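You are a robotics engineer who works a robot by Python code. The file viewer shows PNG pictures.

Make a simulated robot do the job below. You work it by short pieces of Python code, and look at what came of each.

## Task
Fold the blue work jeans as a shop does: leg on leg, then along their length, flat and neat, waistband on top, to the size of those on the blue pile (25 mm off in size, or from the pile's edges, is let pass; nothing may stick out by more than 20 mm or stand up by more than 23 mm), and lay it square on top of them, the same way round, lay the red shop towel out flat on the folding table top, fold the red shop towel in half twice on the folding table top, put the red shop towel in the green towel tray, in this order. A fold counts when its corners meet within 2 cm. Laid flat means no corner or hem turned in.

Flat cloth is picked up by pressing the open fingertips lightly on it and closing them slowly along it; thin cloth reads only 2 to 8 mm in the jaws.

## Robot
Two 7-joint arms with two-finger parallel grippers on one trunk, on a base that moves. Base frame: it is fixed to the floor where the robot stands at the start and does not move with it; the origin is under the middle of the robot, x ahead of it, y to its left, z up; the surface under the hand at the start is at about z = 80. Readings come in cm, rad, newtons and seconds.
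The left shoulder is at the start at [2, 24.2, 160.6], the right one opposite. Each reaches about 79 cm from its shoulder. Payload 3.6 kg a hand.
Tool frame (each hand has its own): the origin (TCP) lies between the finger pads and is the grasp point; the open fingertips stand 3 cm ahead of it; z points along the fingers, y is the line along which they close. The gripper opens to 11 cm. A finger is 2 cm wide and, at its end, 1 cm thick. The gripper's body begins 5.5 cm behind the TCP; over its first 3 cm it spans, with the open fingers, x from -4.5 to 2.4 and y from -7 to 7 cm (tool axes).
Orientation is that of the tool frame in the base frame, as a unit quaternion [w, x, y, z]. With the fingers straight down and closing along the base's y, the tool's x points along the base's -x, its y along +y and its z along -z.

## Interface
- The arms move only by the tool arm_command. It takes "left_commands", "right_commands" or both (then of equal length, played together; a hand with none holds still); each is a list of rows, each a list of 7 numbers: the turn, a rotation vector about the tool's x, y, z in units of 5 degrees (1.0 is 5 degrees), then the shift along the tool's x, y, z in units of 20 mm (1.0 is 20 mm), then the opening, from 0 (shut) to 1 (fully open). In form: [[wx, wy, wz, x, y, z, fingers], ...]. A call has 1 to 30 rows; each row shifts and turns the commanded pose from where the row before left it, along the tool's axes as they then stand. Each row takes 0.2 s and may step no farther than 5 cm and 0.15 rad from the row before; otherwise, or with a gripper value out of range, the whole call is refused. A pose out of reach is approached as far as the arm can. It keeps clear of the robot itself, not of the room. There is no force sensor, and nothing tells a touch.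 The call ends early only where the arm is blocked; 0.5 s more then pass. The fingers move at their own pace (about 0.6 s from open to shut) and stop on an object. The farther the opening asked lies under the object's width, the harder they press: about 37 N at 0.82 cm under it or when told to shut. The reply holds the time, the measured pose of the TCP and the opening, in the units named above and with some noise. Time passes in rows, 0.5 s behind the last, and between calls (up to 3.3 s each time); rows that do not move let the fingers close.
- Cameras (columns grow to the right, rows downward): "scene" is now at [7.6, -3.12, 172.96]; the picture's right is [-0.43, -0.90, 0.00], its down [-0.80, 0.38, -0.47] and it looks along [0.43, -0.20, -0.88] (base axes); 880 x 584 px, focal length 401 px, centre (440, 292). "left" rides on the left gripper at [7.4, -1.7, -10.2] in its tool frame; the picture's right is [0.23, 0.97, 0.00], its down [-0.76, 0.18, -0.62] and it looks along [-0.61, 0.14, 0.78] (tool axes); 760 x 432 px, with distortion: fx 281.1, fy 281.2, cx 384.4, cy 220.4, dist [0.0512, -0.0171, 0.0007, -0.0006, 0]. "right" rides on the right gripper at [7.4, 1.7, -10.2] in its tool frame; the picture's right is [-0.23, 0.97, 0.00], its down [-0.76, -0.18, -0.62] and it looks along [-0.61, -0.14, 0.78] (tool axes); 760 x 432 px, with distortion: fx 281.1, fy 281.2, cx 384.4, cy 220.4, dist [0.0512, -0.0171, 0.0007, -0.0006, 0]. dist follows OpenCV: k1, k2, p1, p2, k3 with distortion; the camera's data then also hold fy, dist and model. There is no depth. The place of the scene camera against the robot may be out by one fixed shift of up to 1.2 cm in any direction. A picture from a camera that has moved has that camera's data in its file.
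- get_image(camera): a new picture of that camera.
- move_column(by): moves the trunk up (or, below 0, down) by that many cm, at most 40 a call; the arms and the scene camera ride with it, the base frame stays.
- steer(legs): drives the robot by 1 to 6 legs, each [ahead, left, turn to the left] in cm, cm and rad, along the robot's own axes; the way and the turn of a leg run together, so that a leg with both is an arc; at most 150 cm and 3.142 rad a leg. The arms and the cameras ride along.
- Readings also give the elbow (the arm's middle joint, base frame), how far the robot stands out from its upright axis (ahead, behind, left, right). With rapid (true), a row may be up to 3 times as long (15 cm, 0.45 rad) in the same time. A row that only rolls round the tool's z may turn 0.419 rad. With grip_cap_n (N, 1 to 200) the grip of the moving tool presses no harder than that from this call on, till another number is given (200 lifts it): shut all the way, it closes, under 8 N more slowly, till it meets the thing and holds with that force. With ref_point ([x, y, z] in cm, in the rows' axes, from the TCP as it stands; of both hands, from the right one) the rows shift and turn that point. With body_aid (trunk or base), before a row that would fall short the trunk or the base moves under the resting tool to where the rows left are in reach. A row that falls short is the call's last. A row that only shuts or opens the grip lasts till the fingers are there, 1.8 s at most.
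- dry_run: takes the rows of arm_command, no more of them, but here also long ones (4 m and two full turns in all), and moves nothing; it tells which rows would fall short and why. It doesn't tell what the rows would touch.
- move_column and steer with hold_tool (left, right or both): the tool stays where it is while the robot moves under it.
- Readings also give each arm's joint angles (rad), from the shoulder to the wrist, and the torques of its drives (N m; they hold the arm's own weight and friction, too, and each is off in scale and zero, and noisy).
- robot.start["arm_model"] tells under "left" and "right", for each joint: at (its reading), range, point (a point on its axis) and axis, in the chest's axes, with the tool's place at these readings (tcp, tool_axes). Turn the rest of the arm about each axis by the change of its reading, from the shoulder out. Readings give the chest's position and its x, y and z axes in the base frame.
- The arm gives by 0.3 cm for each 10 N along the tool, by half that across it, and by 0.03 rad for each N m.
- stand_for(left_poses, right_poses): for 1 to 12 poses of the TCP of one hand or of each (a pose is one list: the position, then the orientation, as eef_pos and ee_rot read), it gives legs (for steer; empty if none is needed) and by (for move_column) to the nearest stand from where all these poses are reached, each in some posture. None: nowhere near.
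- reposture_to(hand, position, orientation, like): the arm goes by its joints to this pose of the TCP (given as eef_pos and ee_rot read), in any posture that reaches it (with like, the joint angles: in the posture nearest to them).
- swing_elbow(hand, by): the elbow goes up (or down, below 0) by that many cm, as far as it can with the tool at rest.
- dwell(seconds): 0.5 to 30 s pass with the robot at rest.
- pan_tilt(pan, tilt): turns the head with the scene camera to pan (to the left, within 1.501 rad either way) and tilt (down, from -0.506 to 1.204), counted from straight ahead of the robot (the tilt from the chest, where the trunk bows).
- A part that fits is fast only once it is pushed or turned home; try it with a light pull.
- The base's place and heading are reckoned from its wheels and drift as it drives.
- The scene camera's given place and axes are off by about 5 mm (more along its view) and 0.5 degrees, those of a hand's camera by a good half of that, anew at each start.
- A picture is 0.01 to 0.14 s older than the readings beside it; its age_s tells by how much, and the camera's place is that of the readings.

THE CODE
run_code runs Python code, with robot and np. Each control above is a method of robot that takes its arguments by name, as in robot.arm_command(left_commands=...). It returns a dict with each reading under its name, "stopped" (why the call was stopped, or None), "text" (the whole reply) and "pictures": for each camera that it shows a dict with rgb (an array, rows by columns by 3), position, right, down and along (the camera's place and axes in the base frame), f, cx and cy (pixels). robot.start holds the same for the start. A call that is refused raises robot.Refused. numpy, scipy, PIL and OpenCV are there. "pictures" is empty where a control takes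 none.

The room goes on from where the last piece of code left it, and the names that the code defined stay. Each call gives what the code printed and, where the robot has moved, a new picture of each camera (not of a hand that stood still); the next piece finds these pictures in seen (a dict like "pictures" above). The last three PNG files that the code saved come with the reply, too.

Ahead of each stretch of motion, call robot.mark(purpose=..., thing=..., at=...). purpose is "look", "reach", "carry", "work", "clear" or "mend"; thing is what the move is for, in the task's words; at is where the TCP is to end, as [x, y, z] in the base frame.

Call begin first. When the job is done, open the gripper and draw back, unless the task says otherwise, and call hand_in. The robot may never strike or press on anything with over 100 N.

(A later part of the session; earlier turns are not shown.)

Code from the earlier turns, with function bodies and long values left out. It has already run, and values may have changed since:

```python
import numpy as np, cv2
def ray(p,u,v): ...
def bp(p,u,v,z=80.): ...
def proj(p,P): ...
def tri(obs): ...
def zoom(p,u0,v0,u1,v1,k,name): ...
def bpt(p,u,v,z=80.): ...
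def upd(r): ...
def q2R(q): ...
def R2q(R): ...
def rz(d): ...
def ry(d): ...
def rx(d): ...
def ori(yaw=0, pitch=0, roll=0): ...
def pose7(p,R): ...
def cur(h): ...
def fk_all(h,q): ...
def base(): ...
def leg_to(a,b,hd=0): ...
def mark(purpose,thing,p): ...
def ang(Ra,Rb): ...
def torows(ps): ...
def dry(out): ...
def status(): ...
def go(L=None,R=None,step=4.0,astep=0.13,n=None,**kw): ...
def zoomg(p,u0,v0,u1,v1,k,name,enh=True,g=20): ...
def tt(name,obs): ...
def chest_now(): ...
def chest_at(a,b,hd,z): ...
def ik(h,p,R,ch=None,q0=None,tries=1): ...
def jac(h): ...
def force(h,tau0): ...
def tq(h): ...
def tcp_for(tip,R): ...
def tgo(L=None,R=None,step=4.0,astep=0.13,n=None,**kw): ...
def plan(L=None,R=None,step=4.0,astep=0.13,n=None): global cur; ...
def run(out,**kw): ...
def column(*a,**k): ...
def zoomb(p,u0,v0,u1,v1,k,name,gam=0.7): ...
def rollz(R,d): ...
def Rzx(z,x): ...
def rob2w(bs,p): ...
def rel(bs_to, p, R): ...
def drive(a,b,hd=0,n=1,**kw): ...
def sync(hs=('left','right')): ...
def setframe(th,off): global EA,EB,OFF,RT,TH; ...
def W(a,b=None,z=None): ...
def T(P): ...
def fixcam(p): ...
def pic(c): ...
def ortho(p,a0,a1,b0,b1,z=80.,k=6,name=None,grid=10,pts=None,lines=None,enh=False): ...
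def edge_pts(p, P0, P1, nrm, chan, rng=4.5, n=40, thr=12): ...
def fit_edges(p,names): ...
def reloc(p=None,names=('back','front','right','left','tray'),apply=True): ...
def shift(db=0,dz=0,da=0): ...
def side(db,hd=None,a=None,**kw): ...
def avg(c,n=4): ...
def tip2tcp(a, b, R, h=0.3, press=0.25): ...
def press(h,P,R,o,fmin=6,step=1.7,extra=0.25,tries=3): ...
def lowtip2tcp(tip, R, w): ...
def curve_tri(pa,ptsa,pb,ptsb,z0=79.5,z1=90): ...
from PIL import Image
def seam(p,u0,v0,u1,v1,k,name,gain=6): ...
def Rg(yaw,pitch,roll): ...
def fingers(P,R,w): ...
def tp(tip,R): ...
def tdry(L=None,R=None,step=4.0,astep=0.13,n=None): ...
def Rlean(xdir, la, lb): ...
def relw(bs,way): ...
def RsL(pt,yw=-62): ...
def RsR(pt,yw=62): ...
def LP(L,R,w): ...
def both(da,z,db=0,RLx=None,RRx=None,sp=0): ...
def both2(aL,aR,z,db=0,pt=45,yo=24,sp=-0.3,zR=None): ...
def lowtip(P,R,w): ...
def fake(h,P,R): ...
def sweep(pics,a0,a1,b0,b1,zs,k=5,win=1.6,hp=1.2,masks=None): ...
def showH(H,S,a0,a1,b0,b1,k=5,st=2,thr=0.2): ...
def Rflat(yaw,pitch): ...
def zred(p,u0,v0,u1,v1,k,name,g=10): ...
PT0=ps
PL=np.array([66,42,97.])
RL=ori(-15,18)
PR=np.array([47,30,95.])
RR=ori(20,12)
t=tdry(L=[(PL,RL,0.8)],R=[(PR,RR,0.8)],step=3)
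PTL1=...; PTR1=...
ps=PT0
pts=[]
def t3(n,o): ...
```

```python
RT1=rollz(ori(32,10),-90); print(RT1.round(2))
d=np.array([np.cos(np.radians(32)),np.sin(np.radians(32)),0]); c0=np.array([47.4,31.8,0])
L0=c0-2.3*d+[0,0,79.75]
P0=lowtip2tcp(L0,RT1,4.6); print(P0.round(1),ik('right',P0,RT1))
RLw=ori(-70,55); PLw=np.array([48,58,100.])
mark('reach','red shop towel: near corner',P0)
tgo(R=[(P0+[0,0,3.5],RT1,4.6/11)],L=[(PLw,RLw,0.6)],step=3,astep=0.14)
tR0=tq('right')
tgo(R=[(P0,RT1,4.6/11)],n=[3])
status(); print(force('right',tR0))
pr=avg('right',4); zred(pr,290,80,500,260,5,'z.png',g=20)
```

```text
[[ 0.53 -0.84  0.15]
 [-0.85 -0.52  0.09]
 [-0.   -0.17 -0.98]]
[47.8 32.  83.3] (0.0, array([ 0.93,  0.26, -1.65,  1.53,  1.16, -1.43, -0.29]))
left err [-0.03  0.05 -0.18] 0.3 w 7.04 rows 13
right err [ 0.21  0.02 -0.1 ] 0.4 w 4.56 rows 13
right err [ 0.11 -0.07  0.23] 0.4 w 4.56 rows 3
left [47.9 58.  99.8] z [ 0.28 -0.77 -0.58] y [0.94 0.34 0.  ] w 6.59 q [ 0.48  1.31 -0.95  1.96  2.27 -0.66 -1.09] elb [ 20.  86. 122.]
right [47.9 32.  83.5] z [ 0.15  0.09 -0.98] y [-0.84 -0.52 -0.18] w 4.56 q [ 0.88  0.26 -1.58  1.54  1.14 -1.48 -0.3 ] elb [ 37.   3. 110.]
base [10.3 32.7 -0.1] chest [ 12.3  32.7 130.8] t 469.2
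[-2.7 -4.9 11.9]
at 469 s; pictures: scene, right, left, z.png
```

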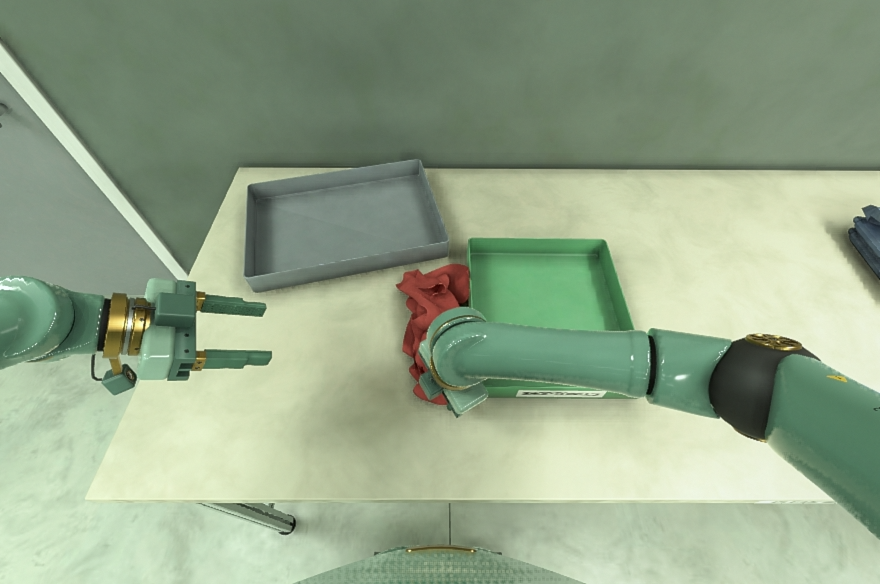

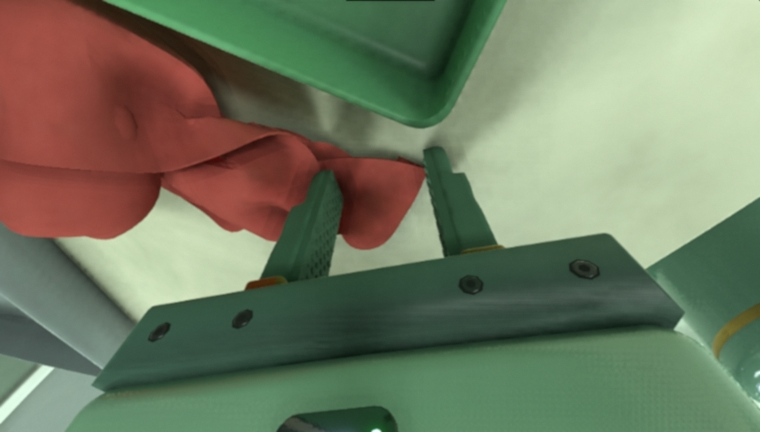

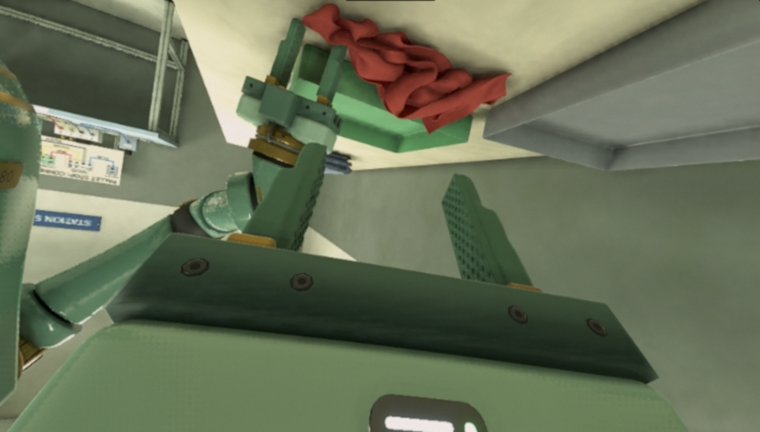

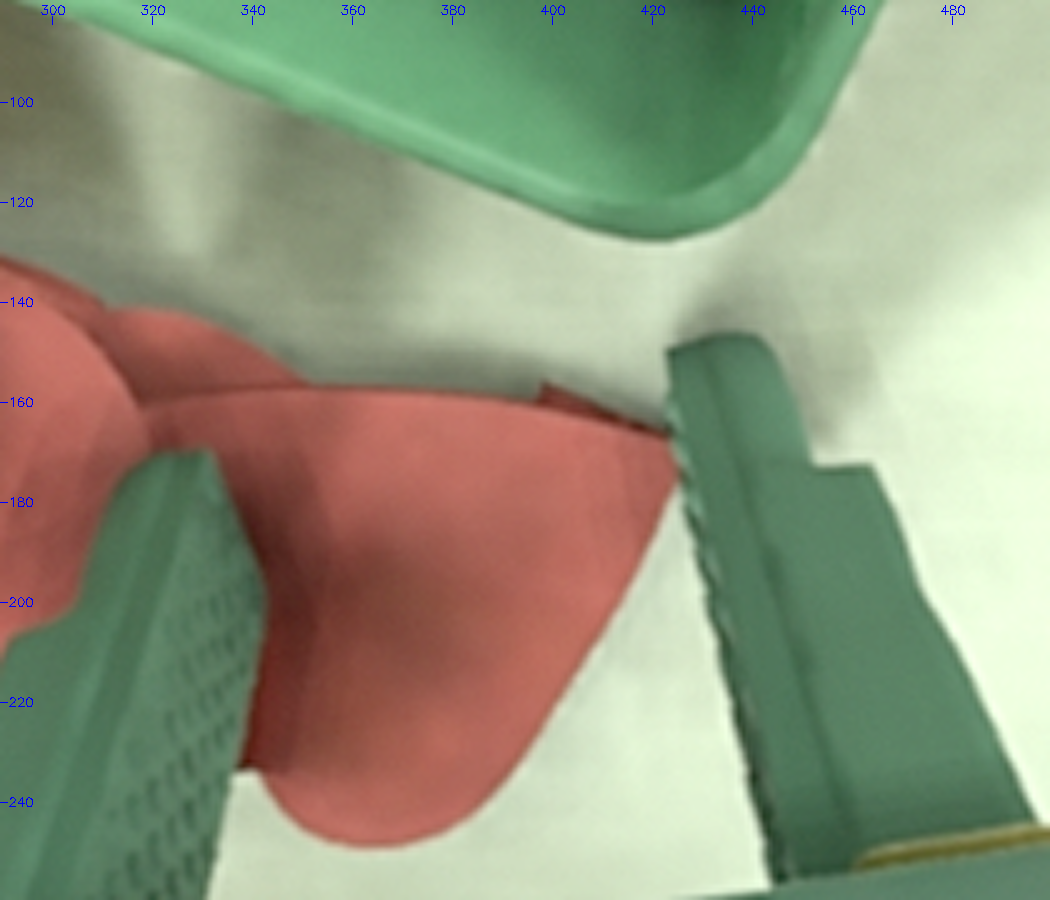

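```python
L1=c0+0.3*d+[0,0,79.8]
P1=lowtip2tcp(L1,RT1,0.3)
tgo(R=[(P1,RT1,0.0),(P1,RT1,0.0)],n=[7,1])
status()
mark('work','red shop towel: shake out',[50,34,128])
RT2=rollz(ori(60,35),-90)
tgo(R=[(P1+[0,0.5,8],RT1,0.0)],n=[3])
pr=avg('right',2); zred(pr,290,80,500,260,5,'z.png',g=20); status()
```

```text
right err [0.01 0.05 0.31] 0.6 w 0.69 rows 8
left [ 48.2  58.  100. ] z [ 0.28 -0.77 -0.57] y [0.94 0.34 0.  ] w 6.59 q [ 0.48  1.31 -0.95  1.96  2.27 -0.66 -1.08] elb [ 20.  86. 122.]
right [48.2 32.3 83.3] z [ 0.15  0.1  -0.98] y [-0.83 -0.52 -0.18] w 0.69 q [ 0.88  0.25 -1.57  1.51  1.14 -1.46 -0.33] elb [ 37.   4. 110.]
base [10.3 32.7 -0.1] chest [ 12.3  32.7 130.8] t 476.9
right err [-0.21  0.09  0.13] 0.2 w 0.18 rows 3
left [48.1 58.1 99.9] z [ 0.28 -0.77 -0.57] y [0.94 0.34 0.  ] w 6.59 q [ 0.48  1.31 -0.95  1.96  2.27 -0.66 -1.08] elb [ 20.  86. 122.]
right [48.  32.9 91.1] z [ 0.15  0.09 -0.98] y [-0.83 -0.52 -0.18] w 0.18 q [ 1.    0.28 -1.53  1.73  1.33 -1.7  -0.15] elb [ 40.   3. 113.]
base [10.3 32.7 -0.1] chest [ 12.2  32.9 131. ] t 477.9
at 478 s; pictures: scene, right, z.png
```

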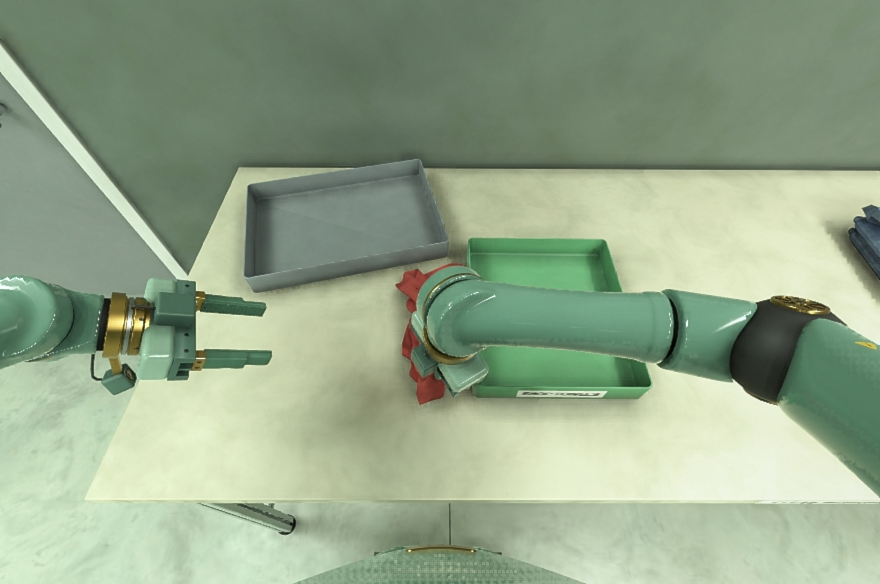

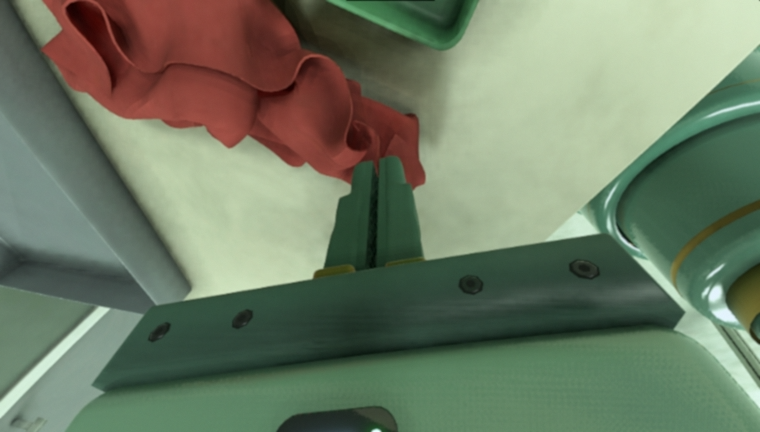

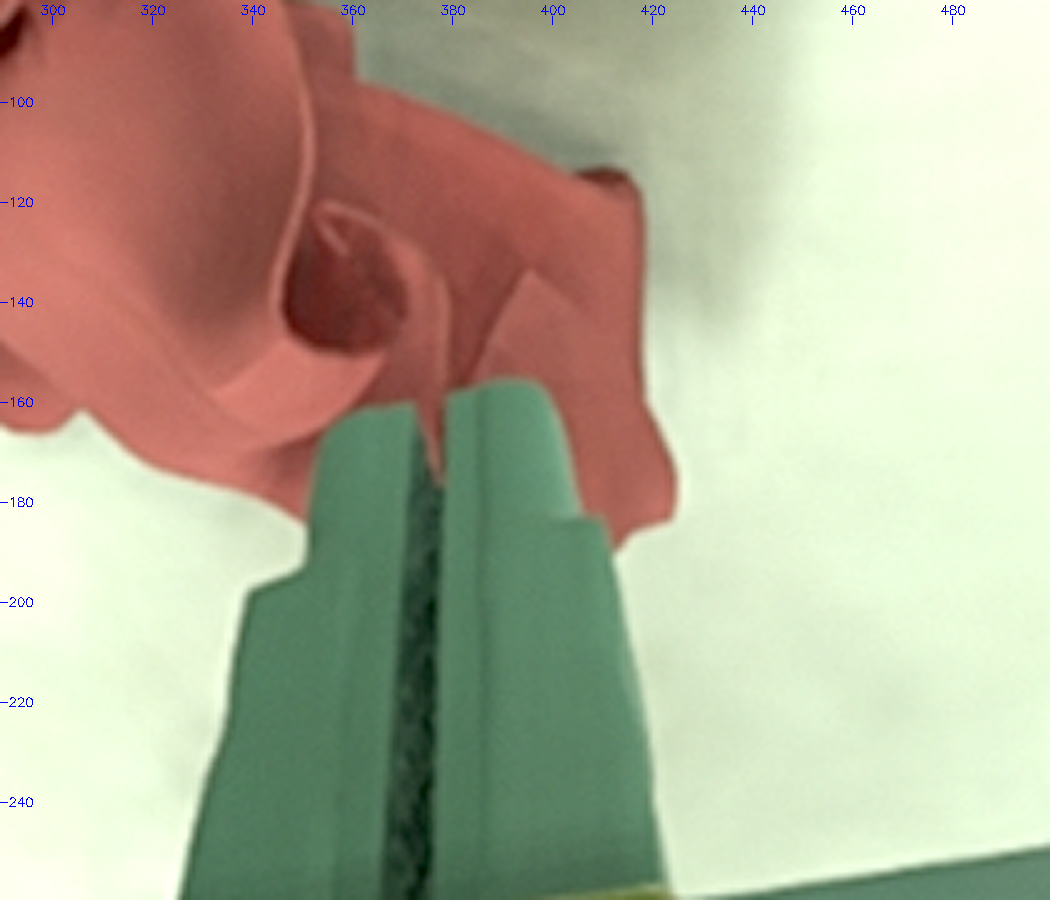

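```python
pl=avg('left',8); ps=avg('scene',8)
zred(pl,270,0,530,150,5,'z.png',g=20)
zred(ps,385,255,490,415,7,'z2.png')
```

```text
at 478 s; pictures: z.png, z2.png
```

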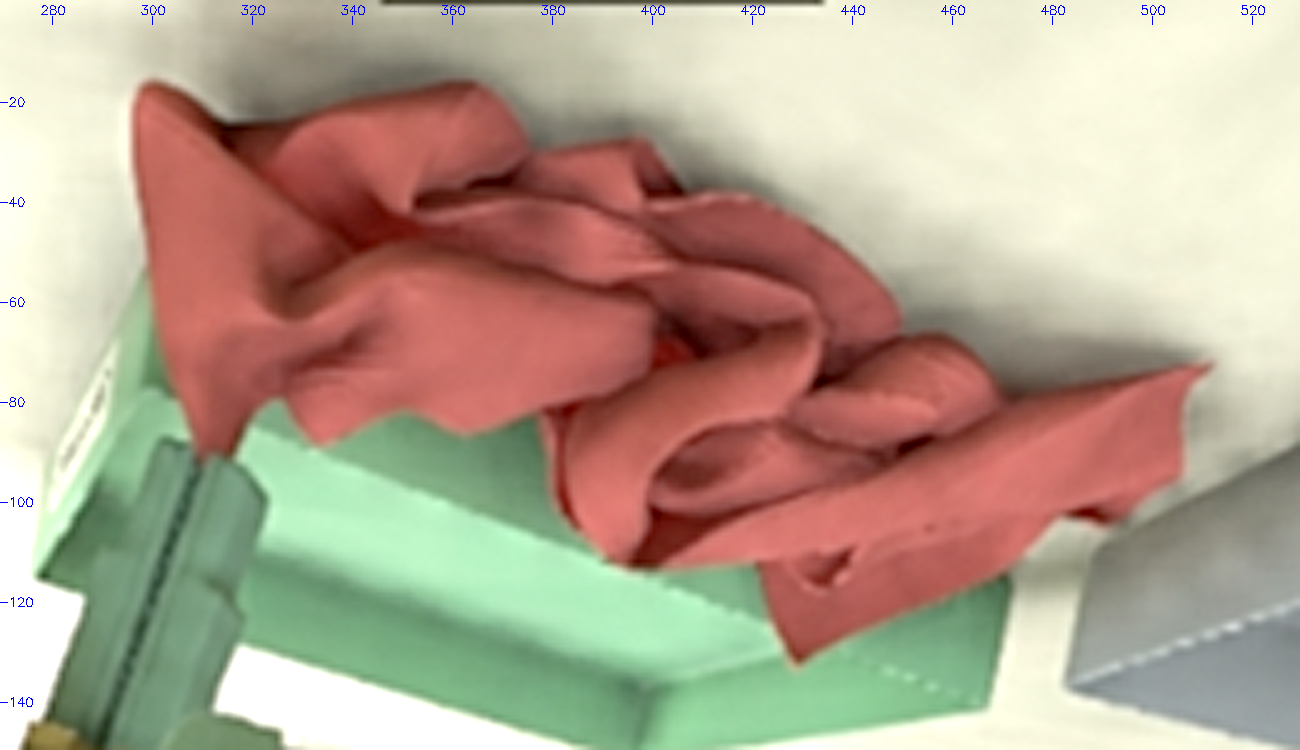

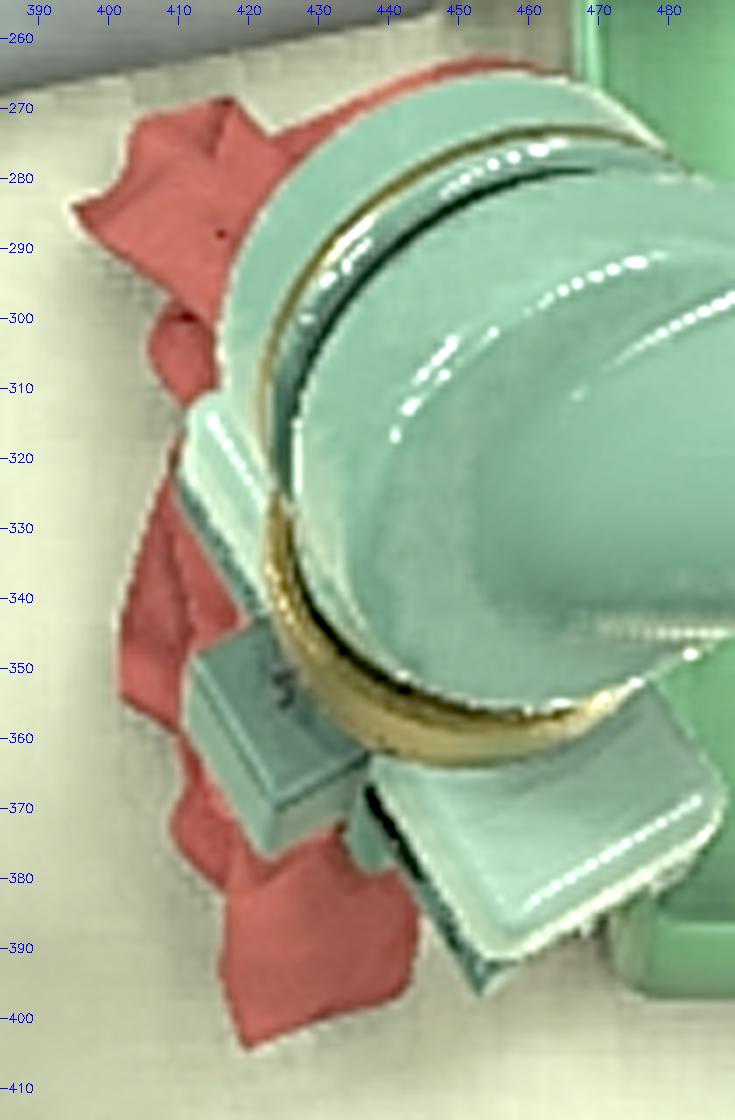

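```python
RT2=rollz(ori(55,30),-90); P2=np.array([52,32,129.])
print(ik('right',P2,RT2))
tgo(R=[(np.array([51,33,105.]),RT1,0.0),(P2,RT2,0.0)],step=3)
status()
```

```text
(0.0, array([ 1.65,  0.43, -1.1 ,  1.94,  2.09, -1.9 , -0.41]))
right err [-0.05 -0.21  0.18] 0.2 w 0.18 rows 14
left [ 48.1  58.1 100. ] z [ 0.28 -0.77 -0.58] y [0.94 0.34 0.  ] w 6.59 q [ 0.48  1.31 -0.95  1.97  2.27 -0.66 -1.08] elb [ 20.  87. 122.]
right [ 52.   31.8 129.2] z [ 0.28  0.41 -0.87] y [-0.5  -0.71 -0.5 ] w 0.18 q [ 1.61  0.4  -1.05  1.95  2.11 -1.98 -0.37] elb [ 44.  -1. 132.]
base [10.3 32.7 -0.1] chest [ 12.2  32.9 131. ] t 481.2
at 481 s; pictures: scene, right
```

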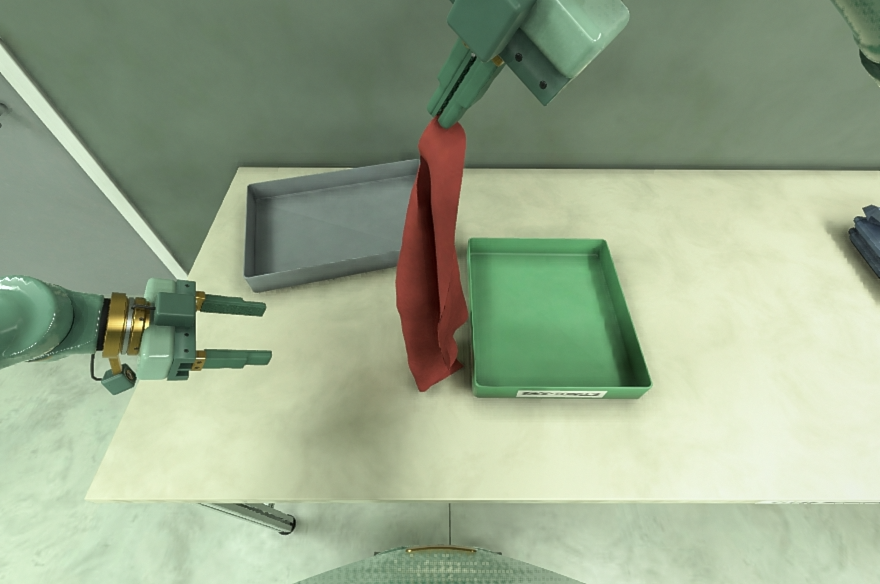

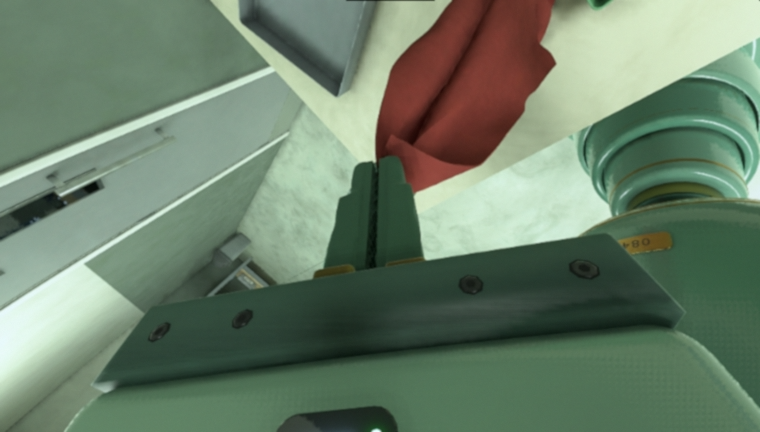

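```python
ps=avg('scene',16); pl=avg('left',10); pr=avg('right',10)
zred(ps,380,105,490,400,4,'z.png',g=20)
Image.fromarray(pl['rgb']).save('l.png')
zred(pr,350,0,600,210,5,'z3.png',g=20)
```

```text
at 486 s; pictures: z.png, l.png, z3.png
```

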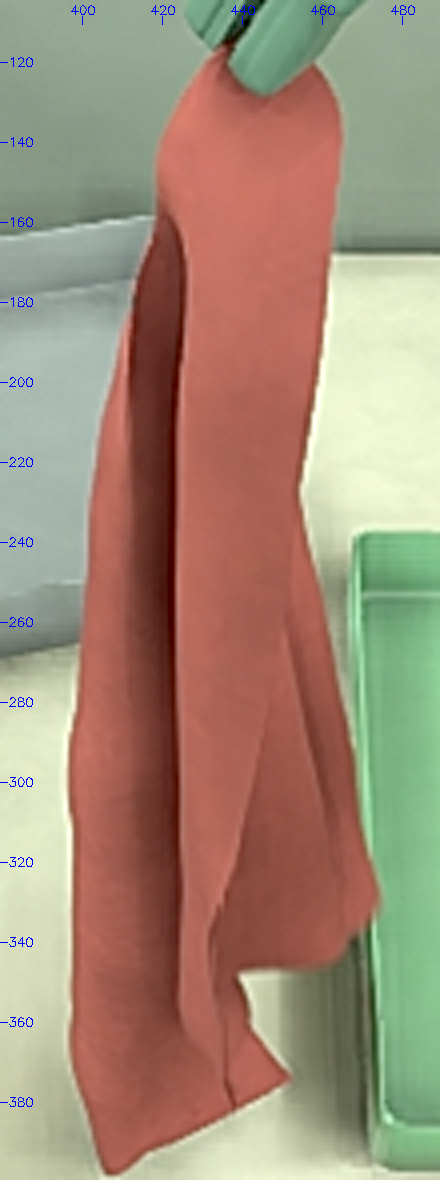

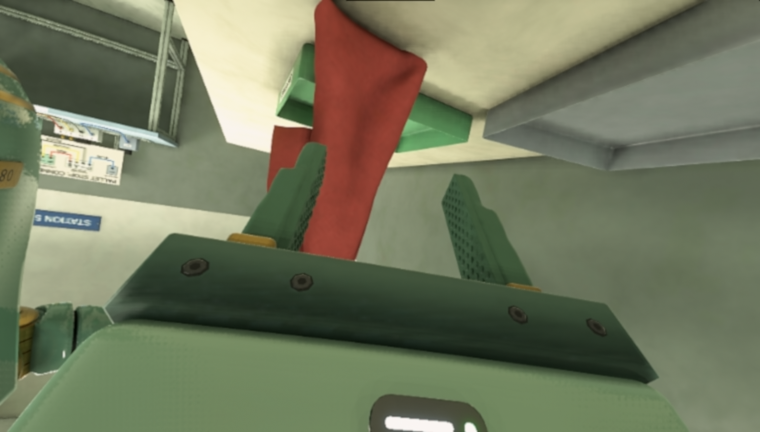

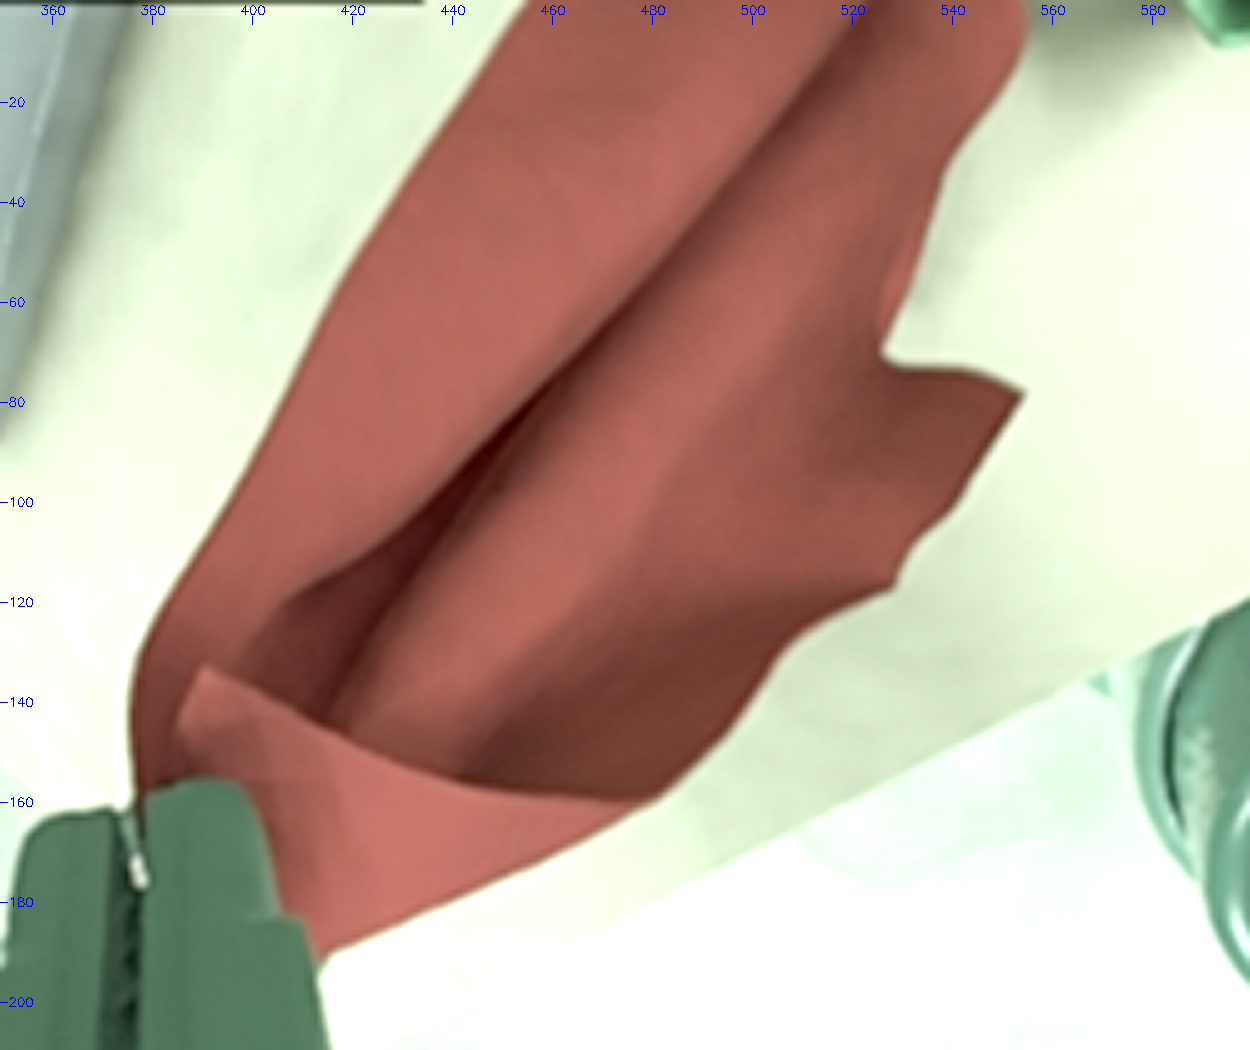

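```python
ps=avg('scene',12); pl=avg('left',8); pr=avg('right',8)
zred(pl,240,0,460,270,4,'z2.png',g=20)
zred(ps,385,290,490,405,9,'z.png',g=10)
tt('C2',[(pr,555,78),(pl,274,126)])
tt('C2 s',[(pr,555,78),(pl,274,126),(ps,438,381)])
tt('own corner',[(pr,390,133),(ps,458,120)])
tt('bottom',[(pl,326,0),(ps,407,398)])
```

```text
C2 [45.  32.6 92.8] [(0.0, 0.1), (0.1, 0.0)]
C2 s [44.8 32.9 92.7] [(-1.8, 2.5), (-1.0, -2.1), (2.2, -2.1)]
own corner [ 54.1  31.6 125.3] [(3.5, -1.3), (-1.6, -1.7)]
bottom [47.2 38.4 80.3] [(-2.7, -2.9), (0.2, -2.0)]
at 486 s; pictures: z2.png, z.png
```

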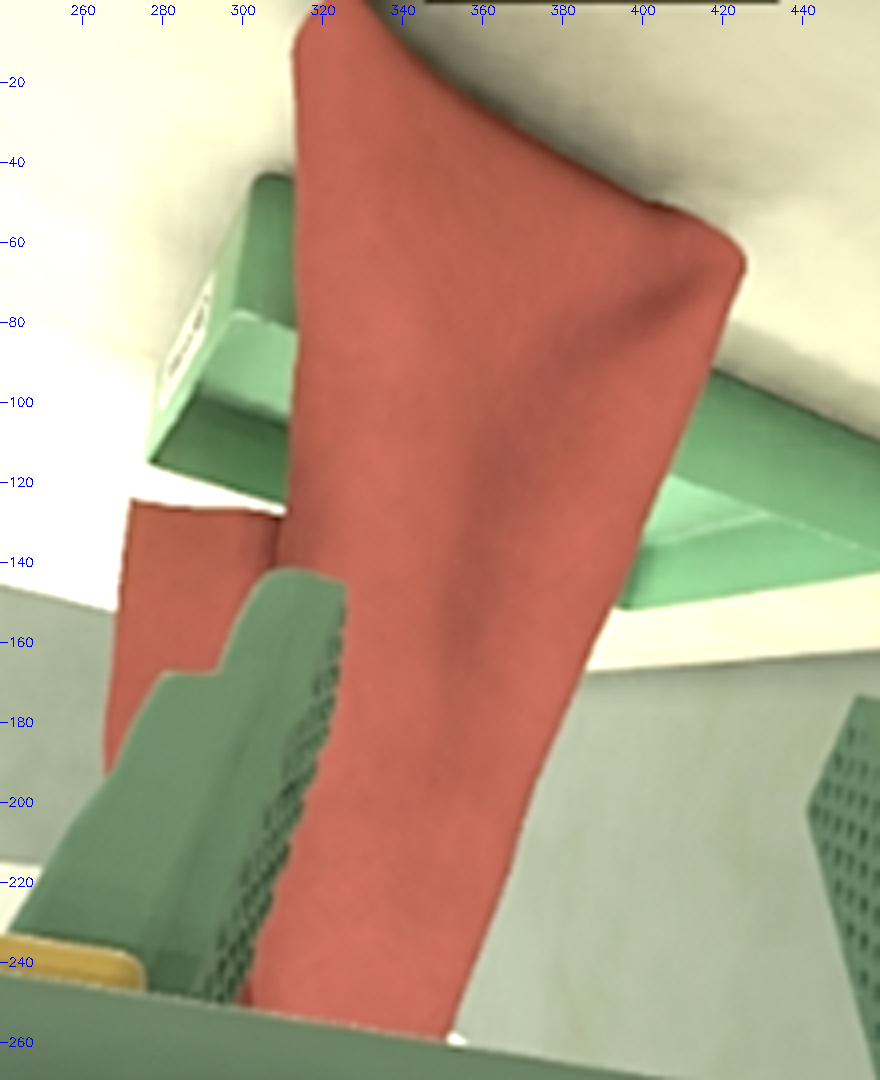

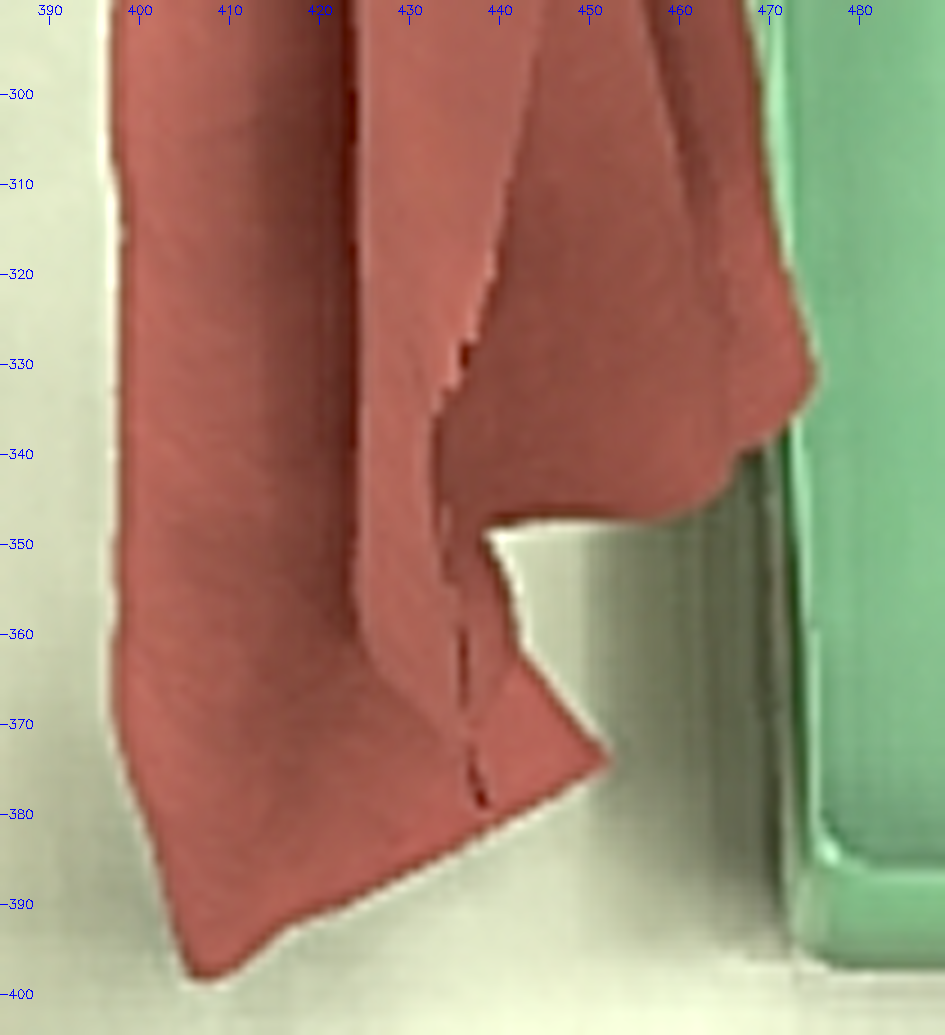

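```python
tt('base',[(pl,308,128),(pr,526,72)])
tt('mid',[(pl,290,126),(pr,543,73)])
tt('hem up',[(pl,266,180),(pr,529,117)])
RC=ori(-25,78); tipC=np.array([47.3,32.9,93.9]); PC=tipC-3*RC[:,2]
print(PC.round(1),ik('left',PC,RC,tries=2),ik('left',PC-5*RC[:,2],RC,tries=2))
for yw,pt in [(-25,78),(-35,75),(-35,68),(-45,75),(-25,62)]:
    R_=ori(yw,pt); P_=tipC-3*R_[:,2]
    print(yw,pt,tdry(L=[(np.array([42,46,97.]),ori(-55,70),0.45),(P_-4.5*R_[:,2],R_,0.45),(P_,R_,0.45)],step=3)[:200])
```

```text
base [48.1 34.9 92.4] [(-2.6, -0.4), (-1.6, -1.5)]
mid [46.5 33.4 92.5] [(-1.1, -0.1), (-0.6, -0.7)]
hem up [44.5 35.2 99.3] [(-3.5, 0.1), (-1.7, -2.3)]
[44.6 34.1 94.5] (0.0, array([ 0.07,  0.44, -1.13,  1.96,  1.84,  0.87, -2.01])) (0.0, array([-0.15,  0.48, -1.01,  2.09,  1.77,  0.78, -2.04]))
-25 78 OK
-35 75 OK
-35 68 OK
-45 75 OK
-25 62 left hand would fall short: row 10 (row 10: the arm would meet the robot's body; short by 0.6 cm and 0.035 rad; another posture of the arm reaches the last pose; with body_aid the robot looks for a pl
at 486 s; pictures: scene
```

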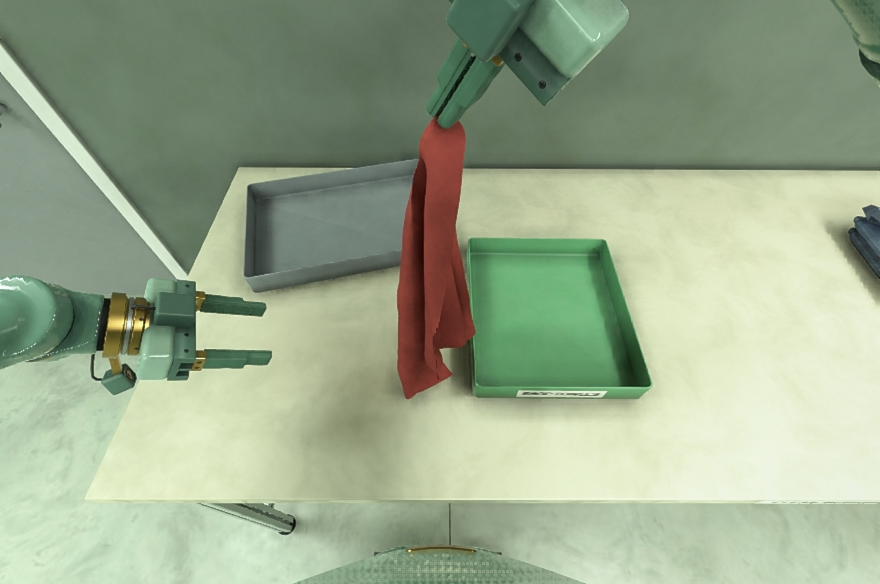

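```python
tipC=np.array([47.2,33.5,93.8]); ok=None
for yw,pt in [(-5,85),(-12,85),(-12,80),(-18,82),(-25,78)]:
    R_=ori(yw,pt); P_=tipC-3*R_[:,2]
    t=tdry(L=[(np.array([41,45,97.]),ori(-50,72),0.45),(P_-3.8*R_[:,2],R_,0.45),(P_,R_,0.45)],step=3); print(yw,pt,t[:120])
    if t=='OK' and ok is None: ok=(R_,P_)
RC,PC=ok
mark('reach','red shop towel: second corner',PC)
tgo(L=[(np.array([41,45,97.]),ori(-50,72),0.45),(PC-3.8*RC[:,2],RC,0.45)],step=3)
status()
pl=avg('left',4); im=pl['rgb'].copy()
for q in fingers(PC,RC,5)+fingers(PC,RC,0):
    u=proj(pl,W(q)); cv2.circle(im,(int(u[0]),int(u[1])),1,(0,0,255),-1)
pp=dict(pl); pp['rgb']=im; zred(pp,290,60,500,270,5,'z.png',g=20)
```

```text
-5 85 OK
-12 85 OK
-12 80 left hand would fall short: row 12 (row 12: the arm would meet the robot's body; short by 1.0 cm and 0.07 rad; another p
-18 82 OK
-25 78 OK
left err [-0.01 -0.02 -0.08] 0.4 w 4.99 rows 13
left [40.4 34.1 94.3] z [ 0.99 -0.09 -0.09] y [0.09 1.   0.01] w 4.99 q [ 0.15  0.31 -1.44  1.82  1.3   1.6  -2.02] elb [ 17.  64. 100.]
right [ 52.   31.8 129.2] z [ 0.28  0.41 -0.87] y [-0.5  -0.71 -0.5 ] w 0.18 q [ 1.61  0.4  -1.05  1.95  2.11 -1.98 -0.37] elb [ 44.  -1. 132.]
base [10.3 32.7 -0.1] chest [ 12.2  32.9 131. ] t 489.2
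at 489 s; pictures: scene, left, z.png
```

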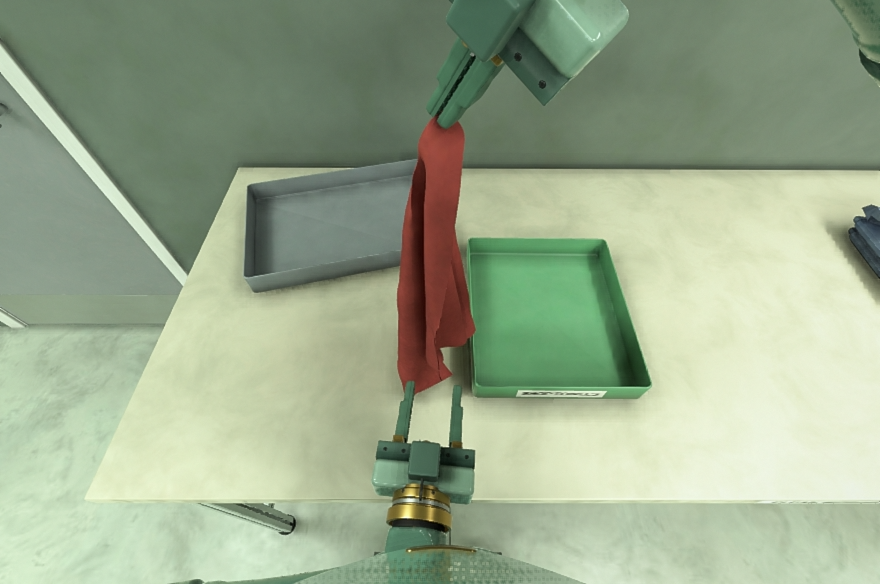

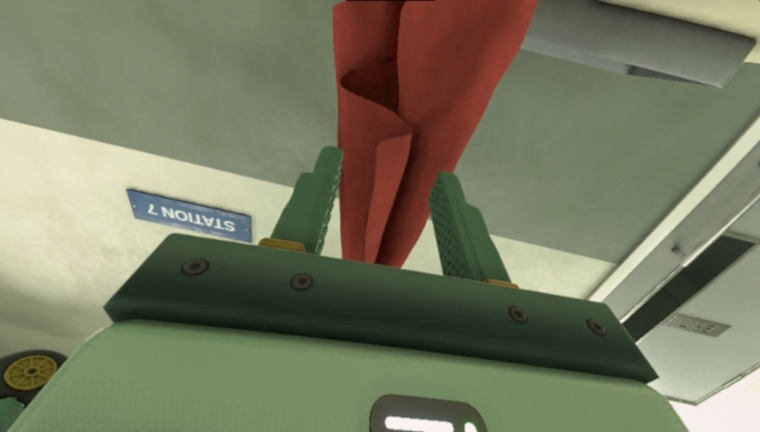

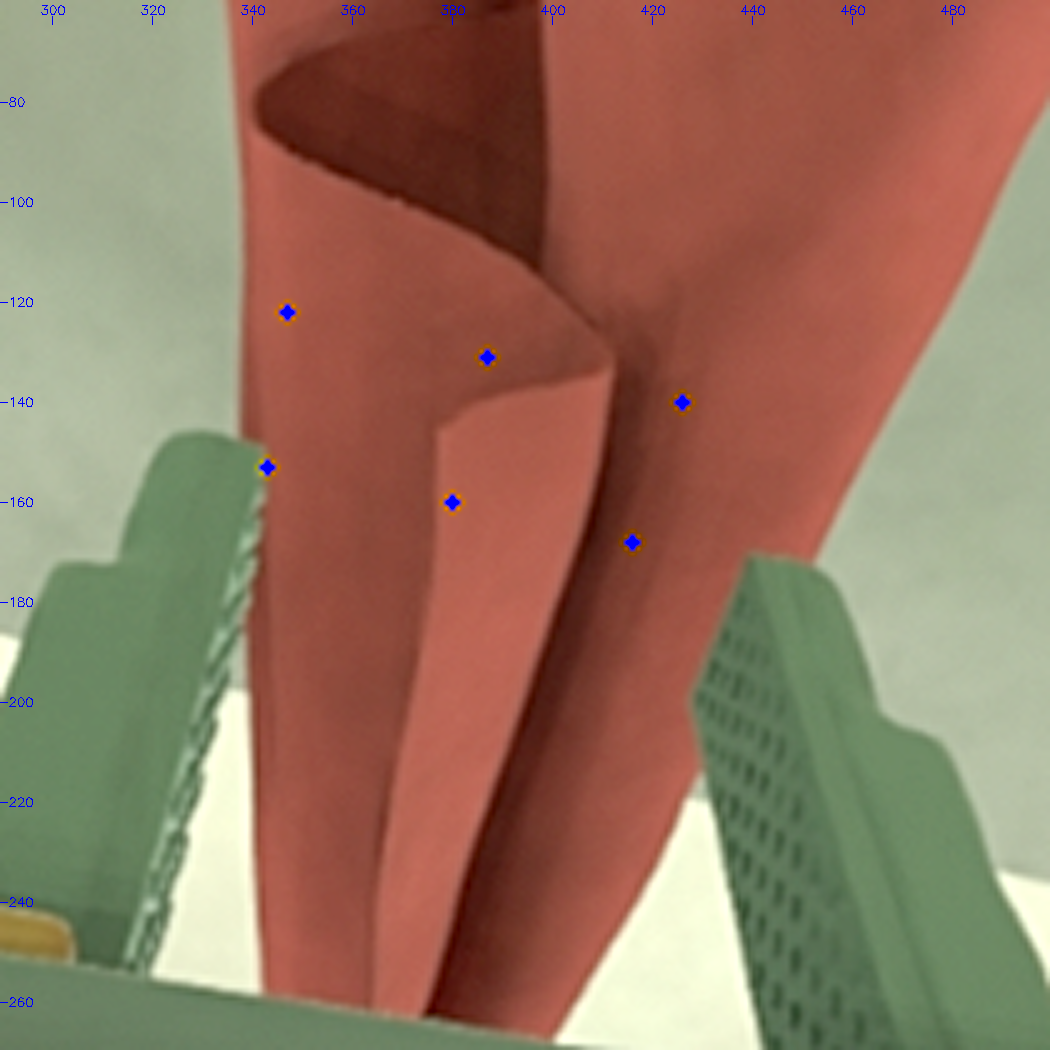

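```python
PC2=PC+[0.1,0.2,0]
tgo(L=[(PC2,RC,0.42),(PC2,RC,0.0),(PC2,RC,0.0)],n=[3,4,1])
status()
pl=avg('left',4); zred(pl,290,60,500,270,5,'z.png',g=20)
```

```text
left err [-0.05 -0.23 -0.03] 0.3 w 0.19 rows 8
left [44.3 33.7 94. ] z [ 0.99 -0.09 -0.09] y [0.09 1.   0.  ] w 0.19 q [ 0.22  0.3  -1.4   1.76  1.4   1.54 -1.97] elb [ 20.  63. 101.]
right [ 52.   31.8 129.1] z [ 0.28  0.41 -0.87] y [-0.5  -0.71 -0.5 ] w 0.18 q [ 1.61  0.4  -1.05  1.95  2.11 -1.98 -0.37] elb [ 44.  -1. 132.]
base [10.3 32.7 -0.1] chest [ 12.2  32.9 131. ] t 492.8
at 493 s; pictures: scene, left, z.png
```

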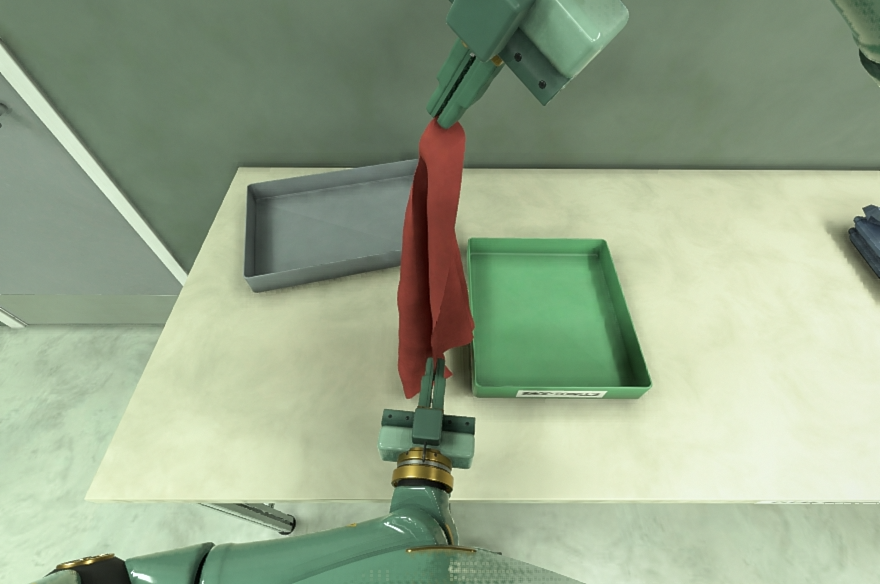

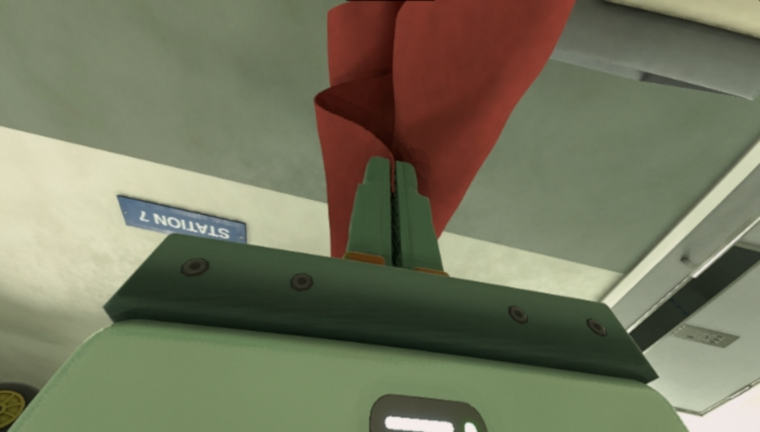

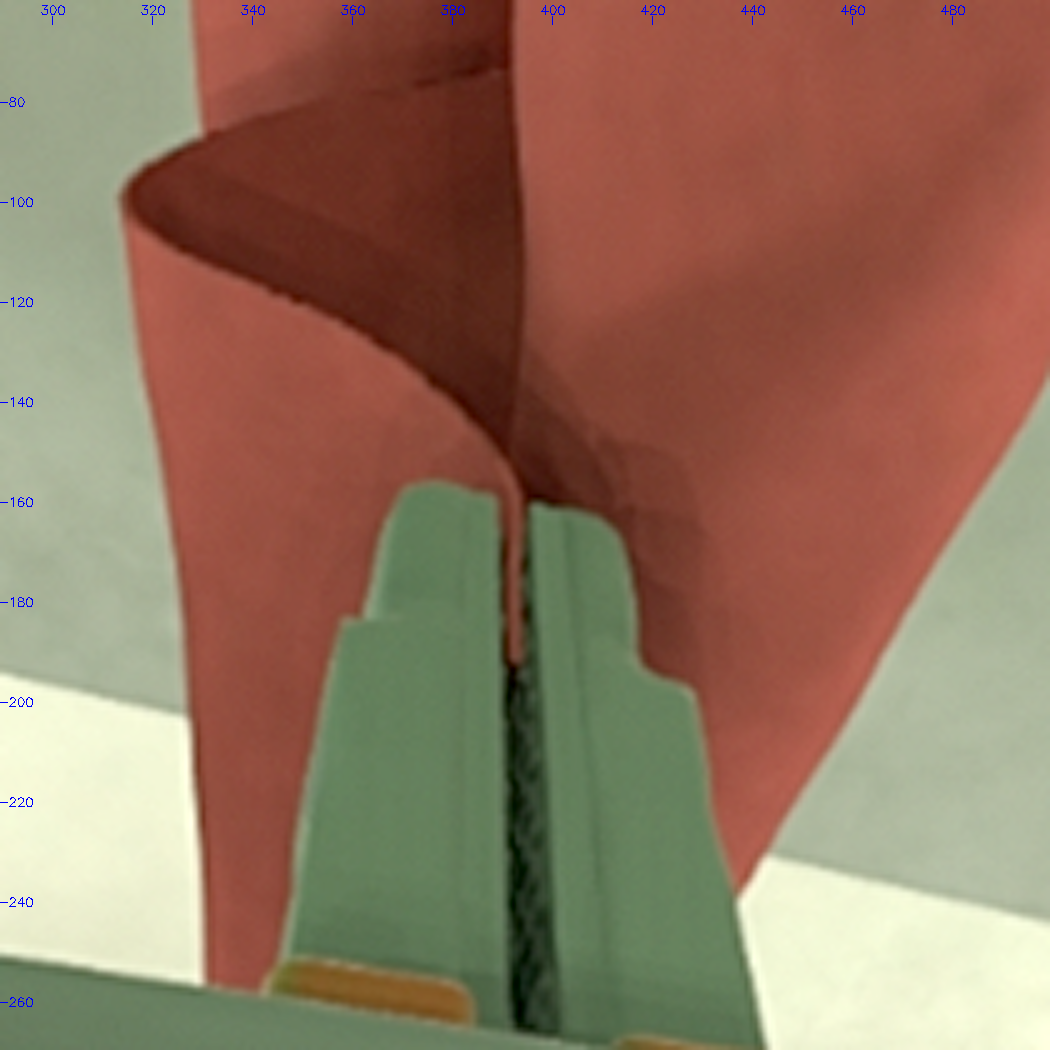

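```python
status()
from PIL import Image
for c in ['scene','left','right']:
    p=pic(c); Image.fromarray(p['rgb']).save(f'/tmp/{c}.png')
```

```text
left [44.3 33.7 94. ] z [ 0.99 -0.09 -0.09] y [0.09 1.   0.  ] w 0.19 q [ 0.22  0.3  -1.4   1.76  1.4   1.54 -1.97] elb [ 20.  63. 101.]
right [ 52.   31.8 129.1] z [ 0.28  0.41 -0.87] y [-0.5  -0.71 -0.5 ] w 0.18 q [ 1.61  0.4  -1.05  1.95  2.11 -1.98 -0.37] elb [ 44.  -1. 132.]
base [10.3 32.7 -0.1] chest [ 12.2  32.9 131. ] t 492.8
at 493 s; pictures: scene.png, left.png, right.png
```

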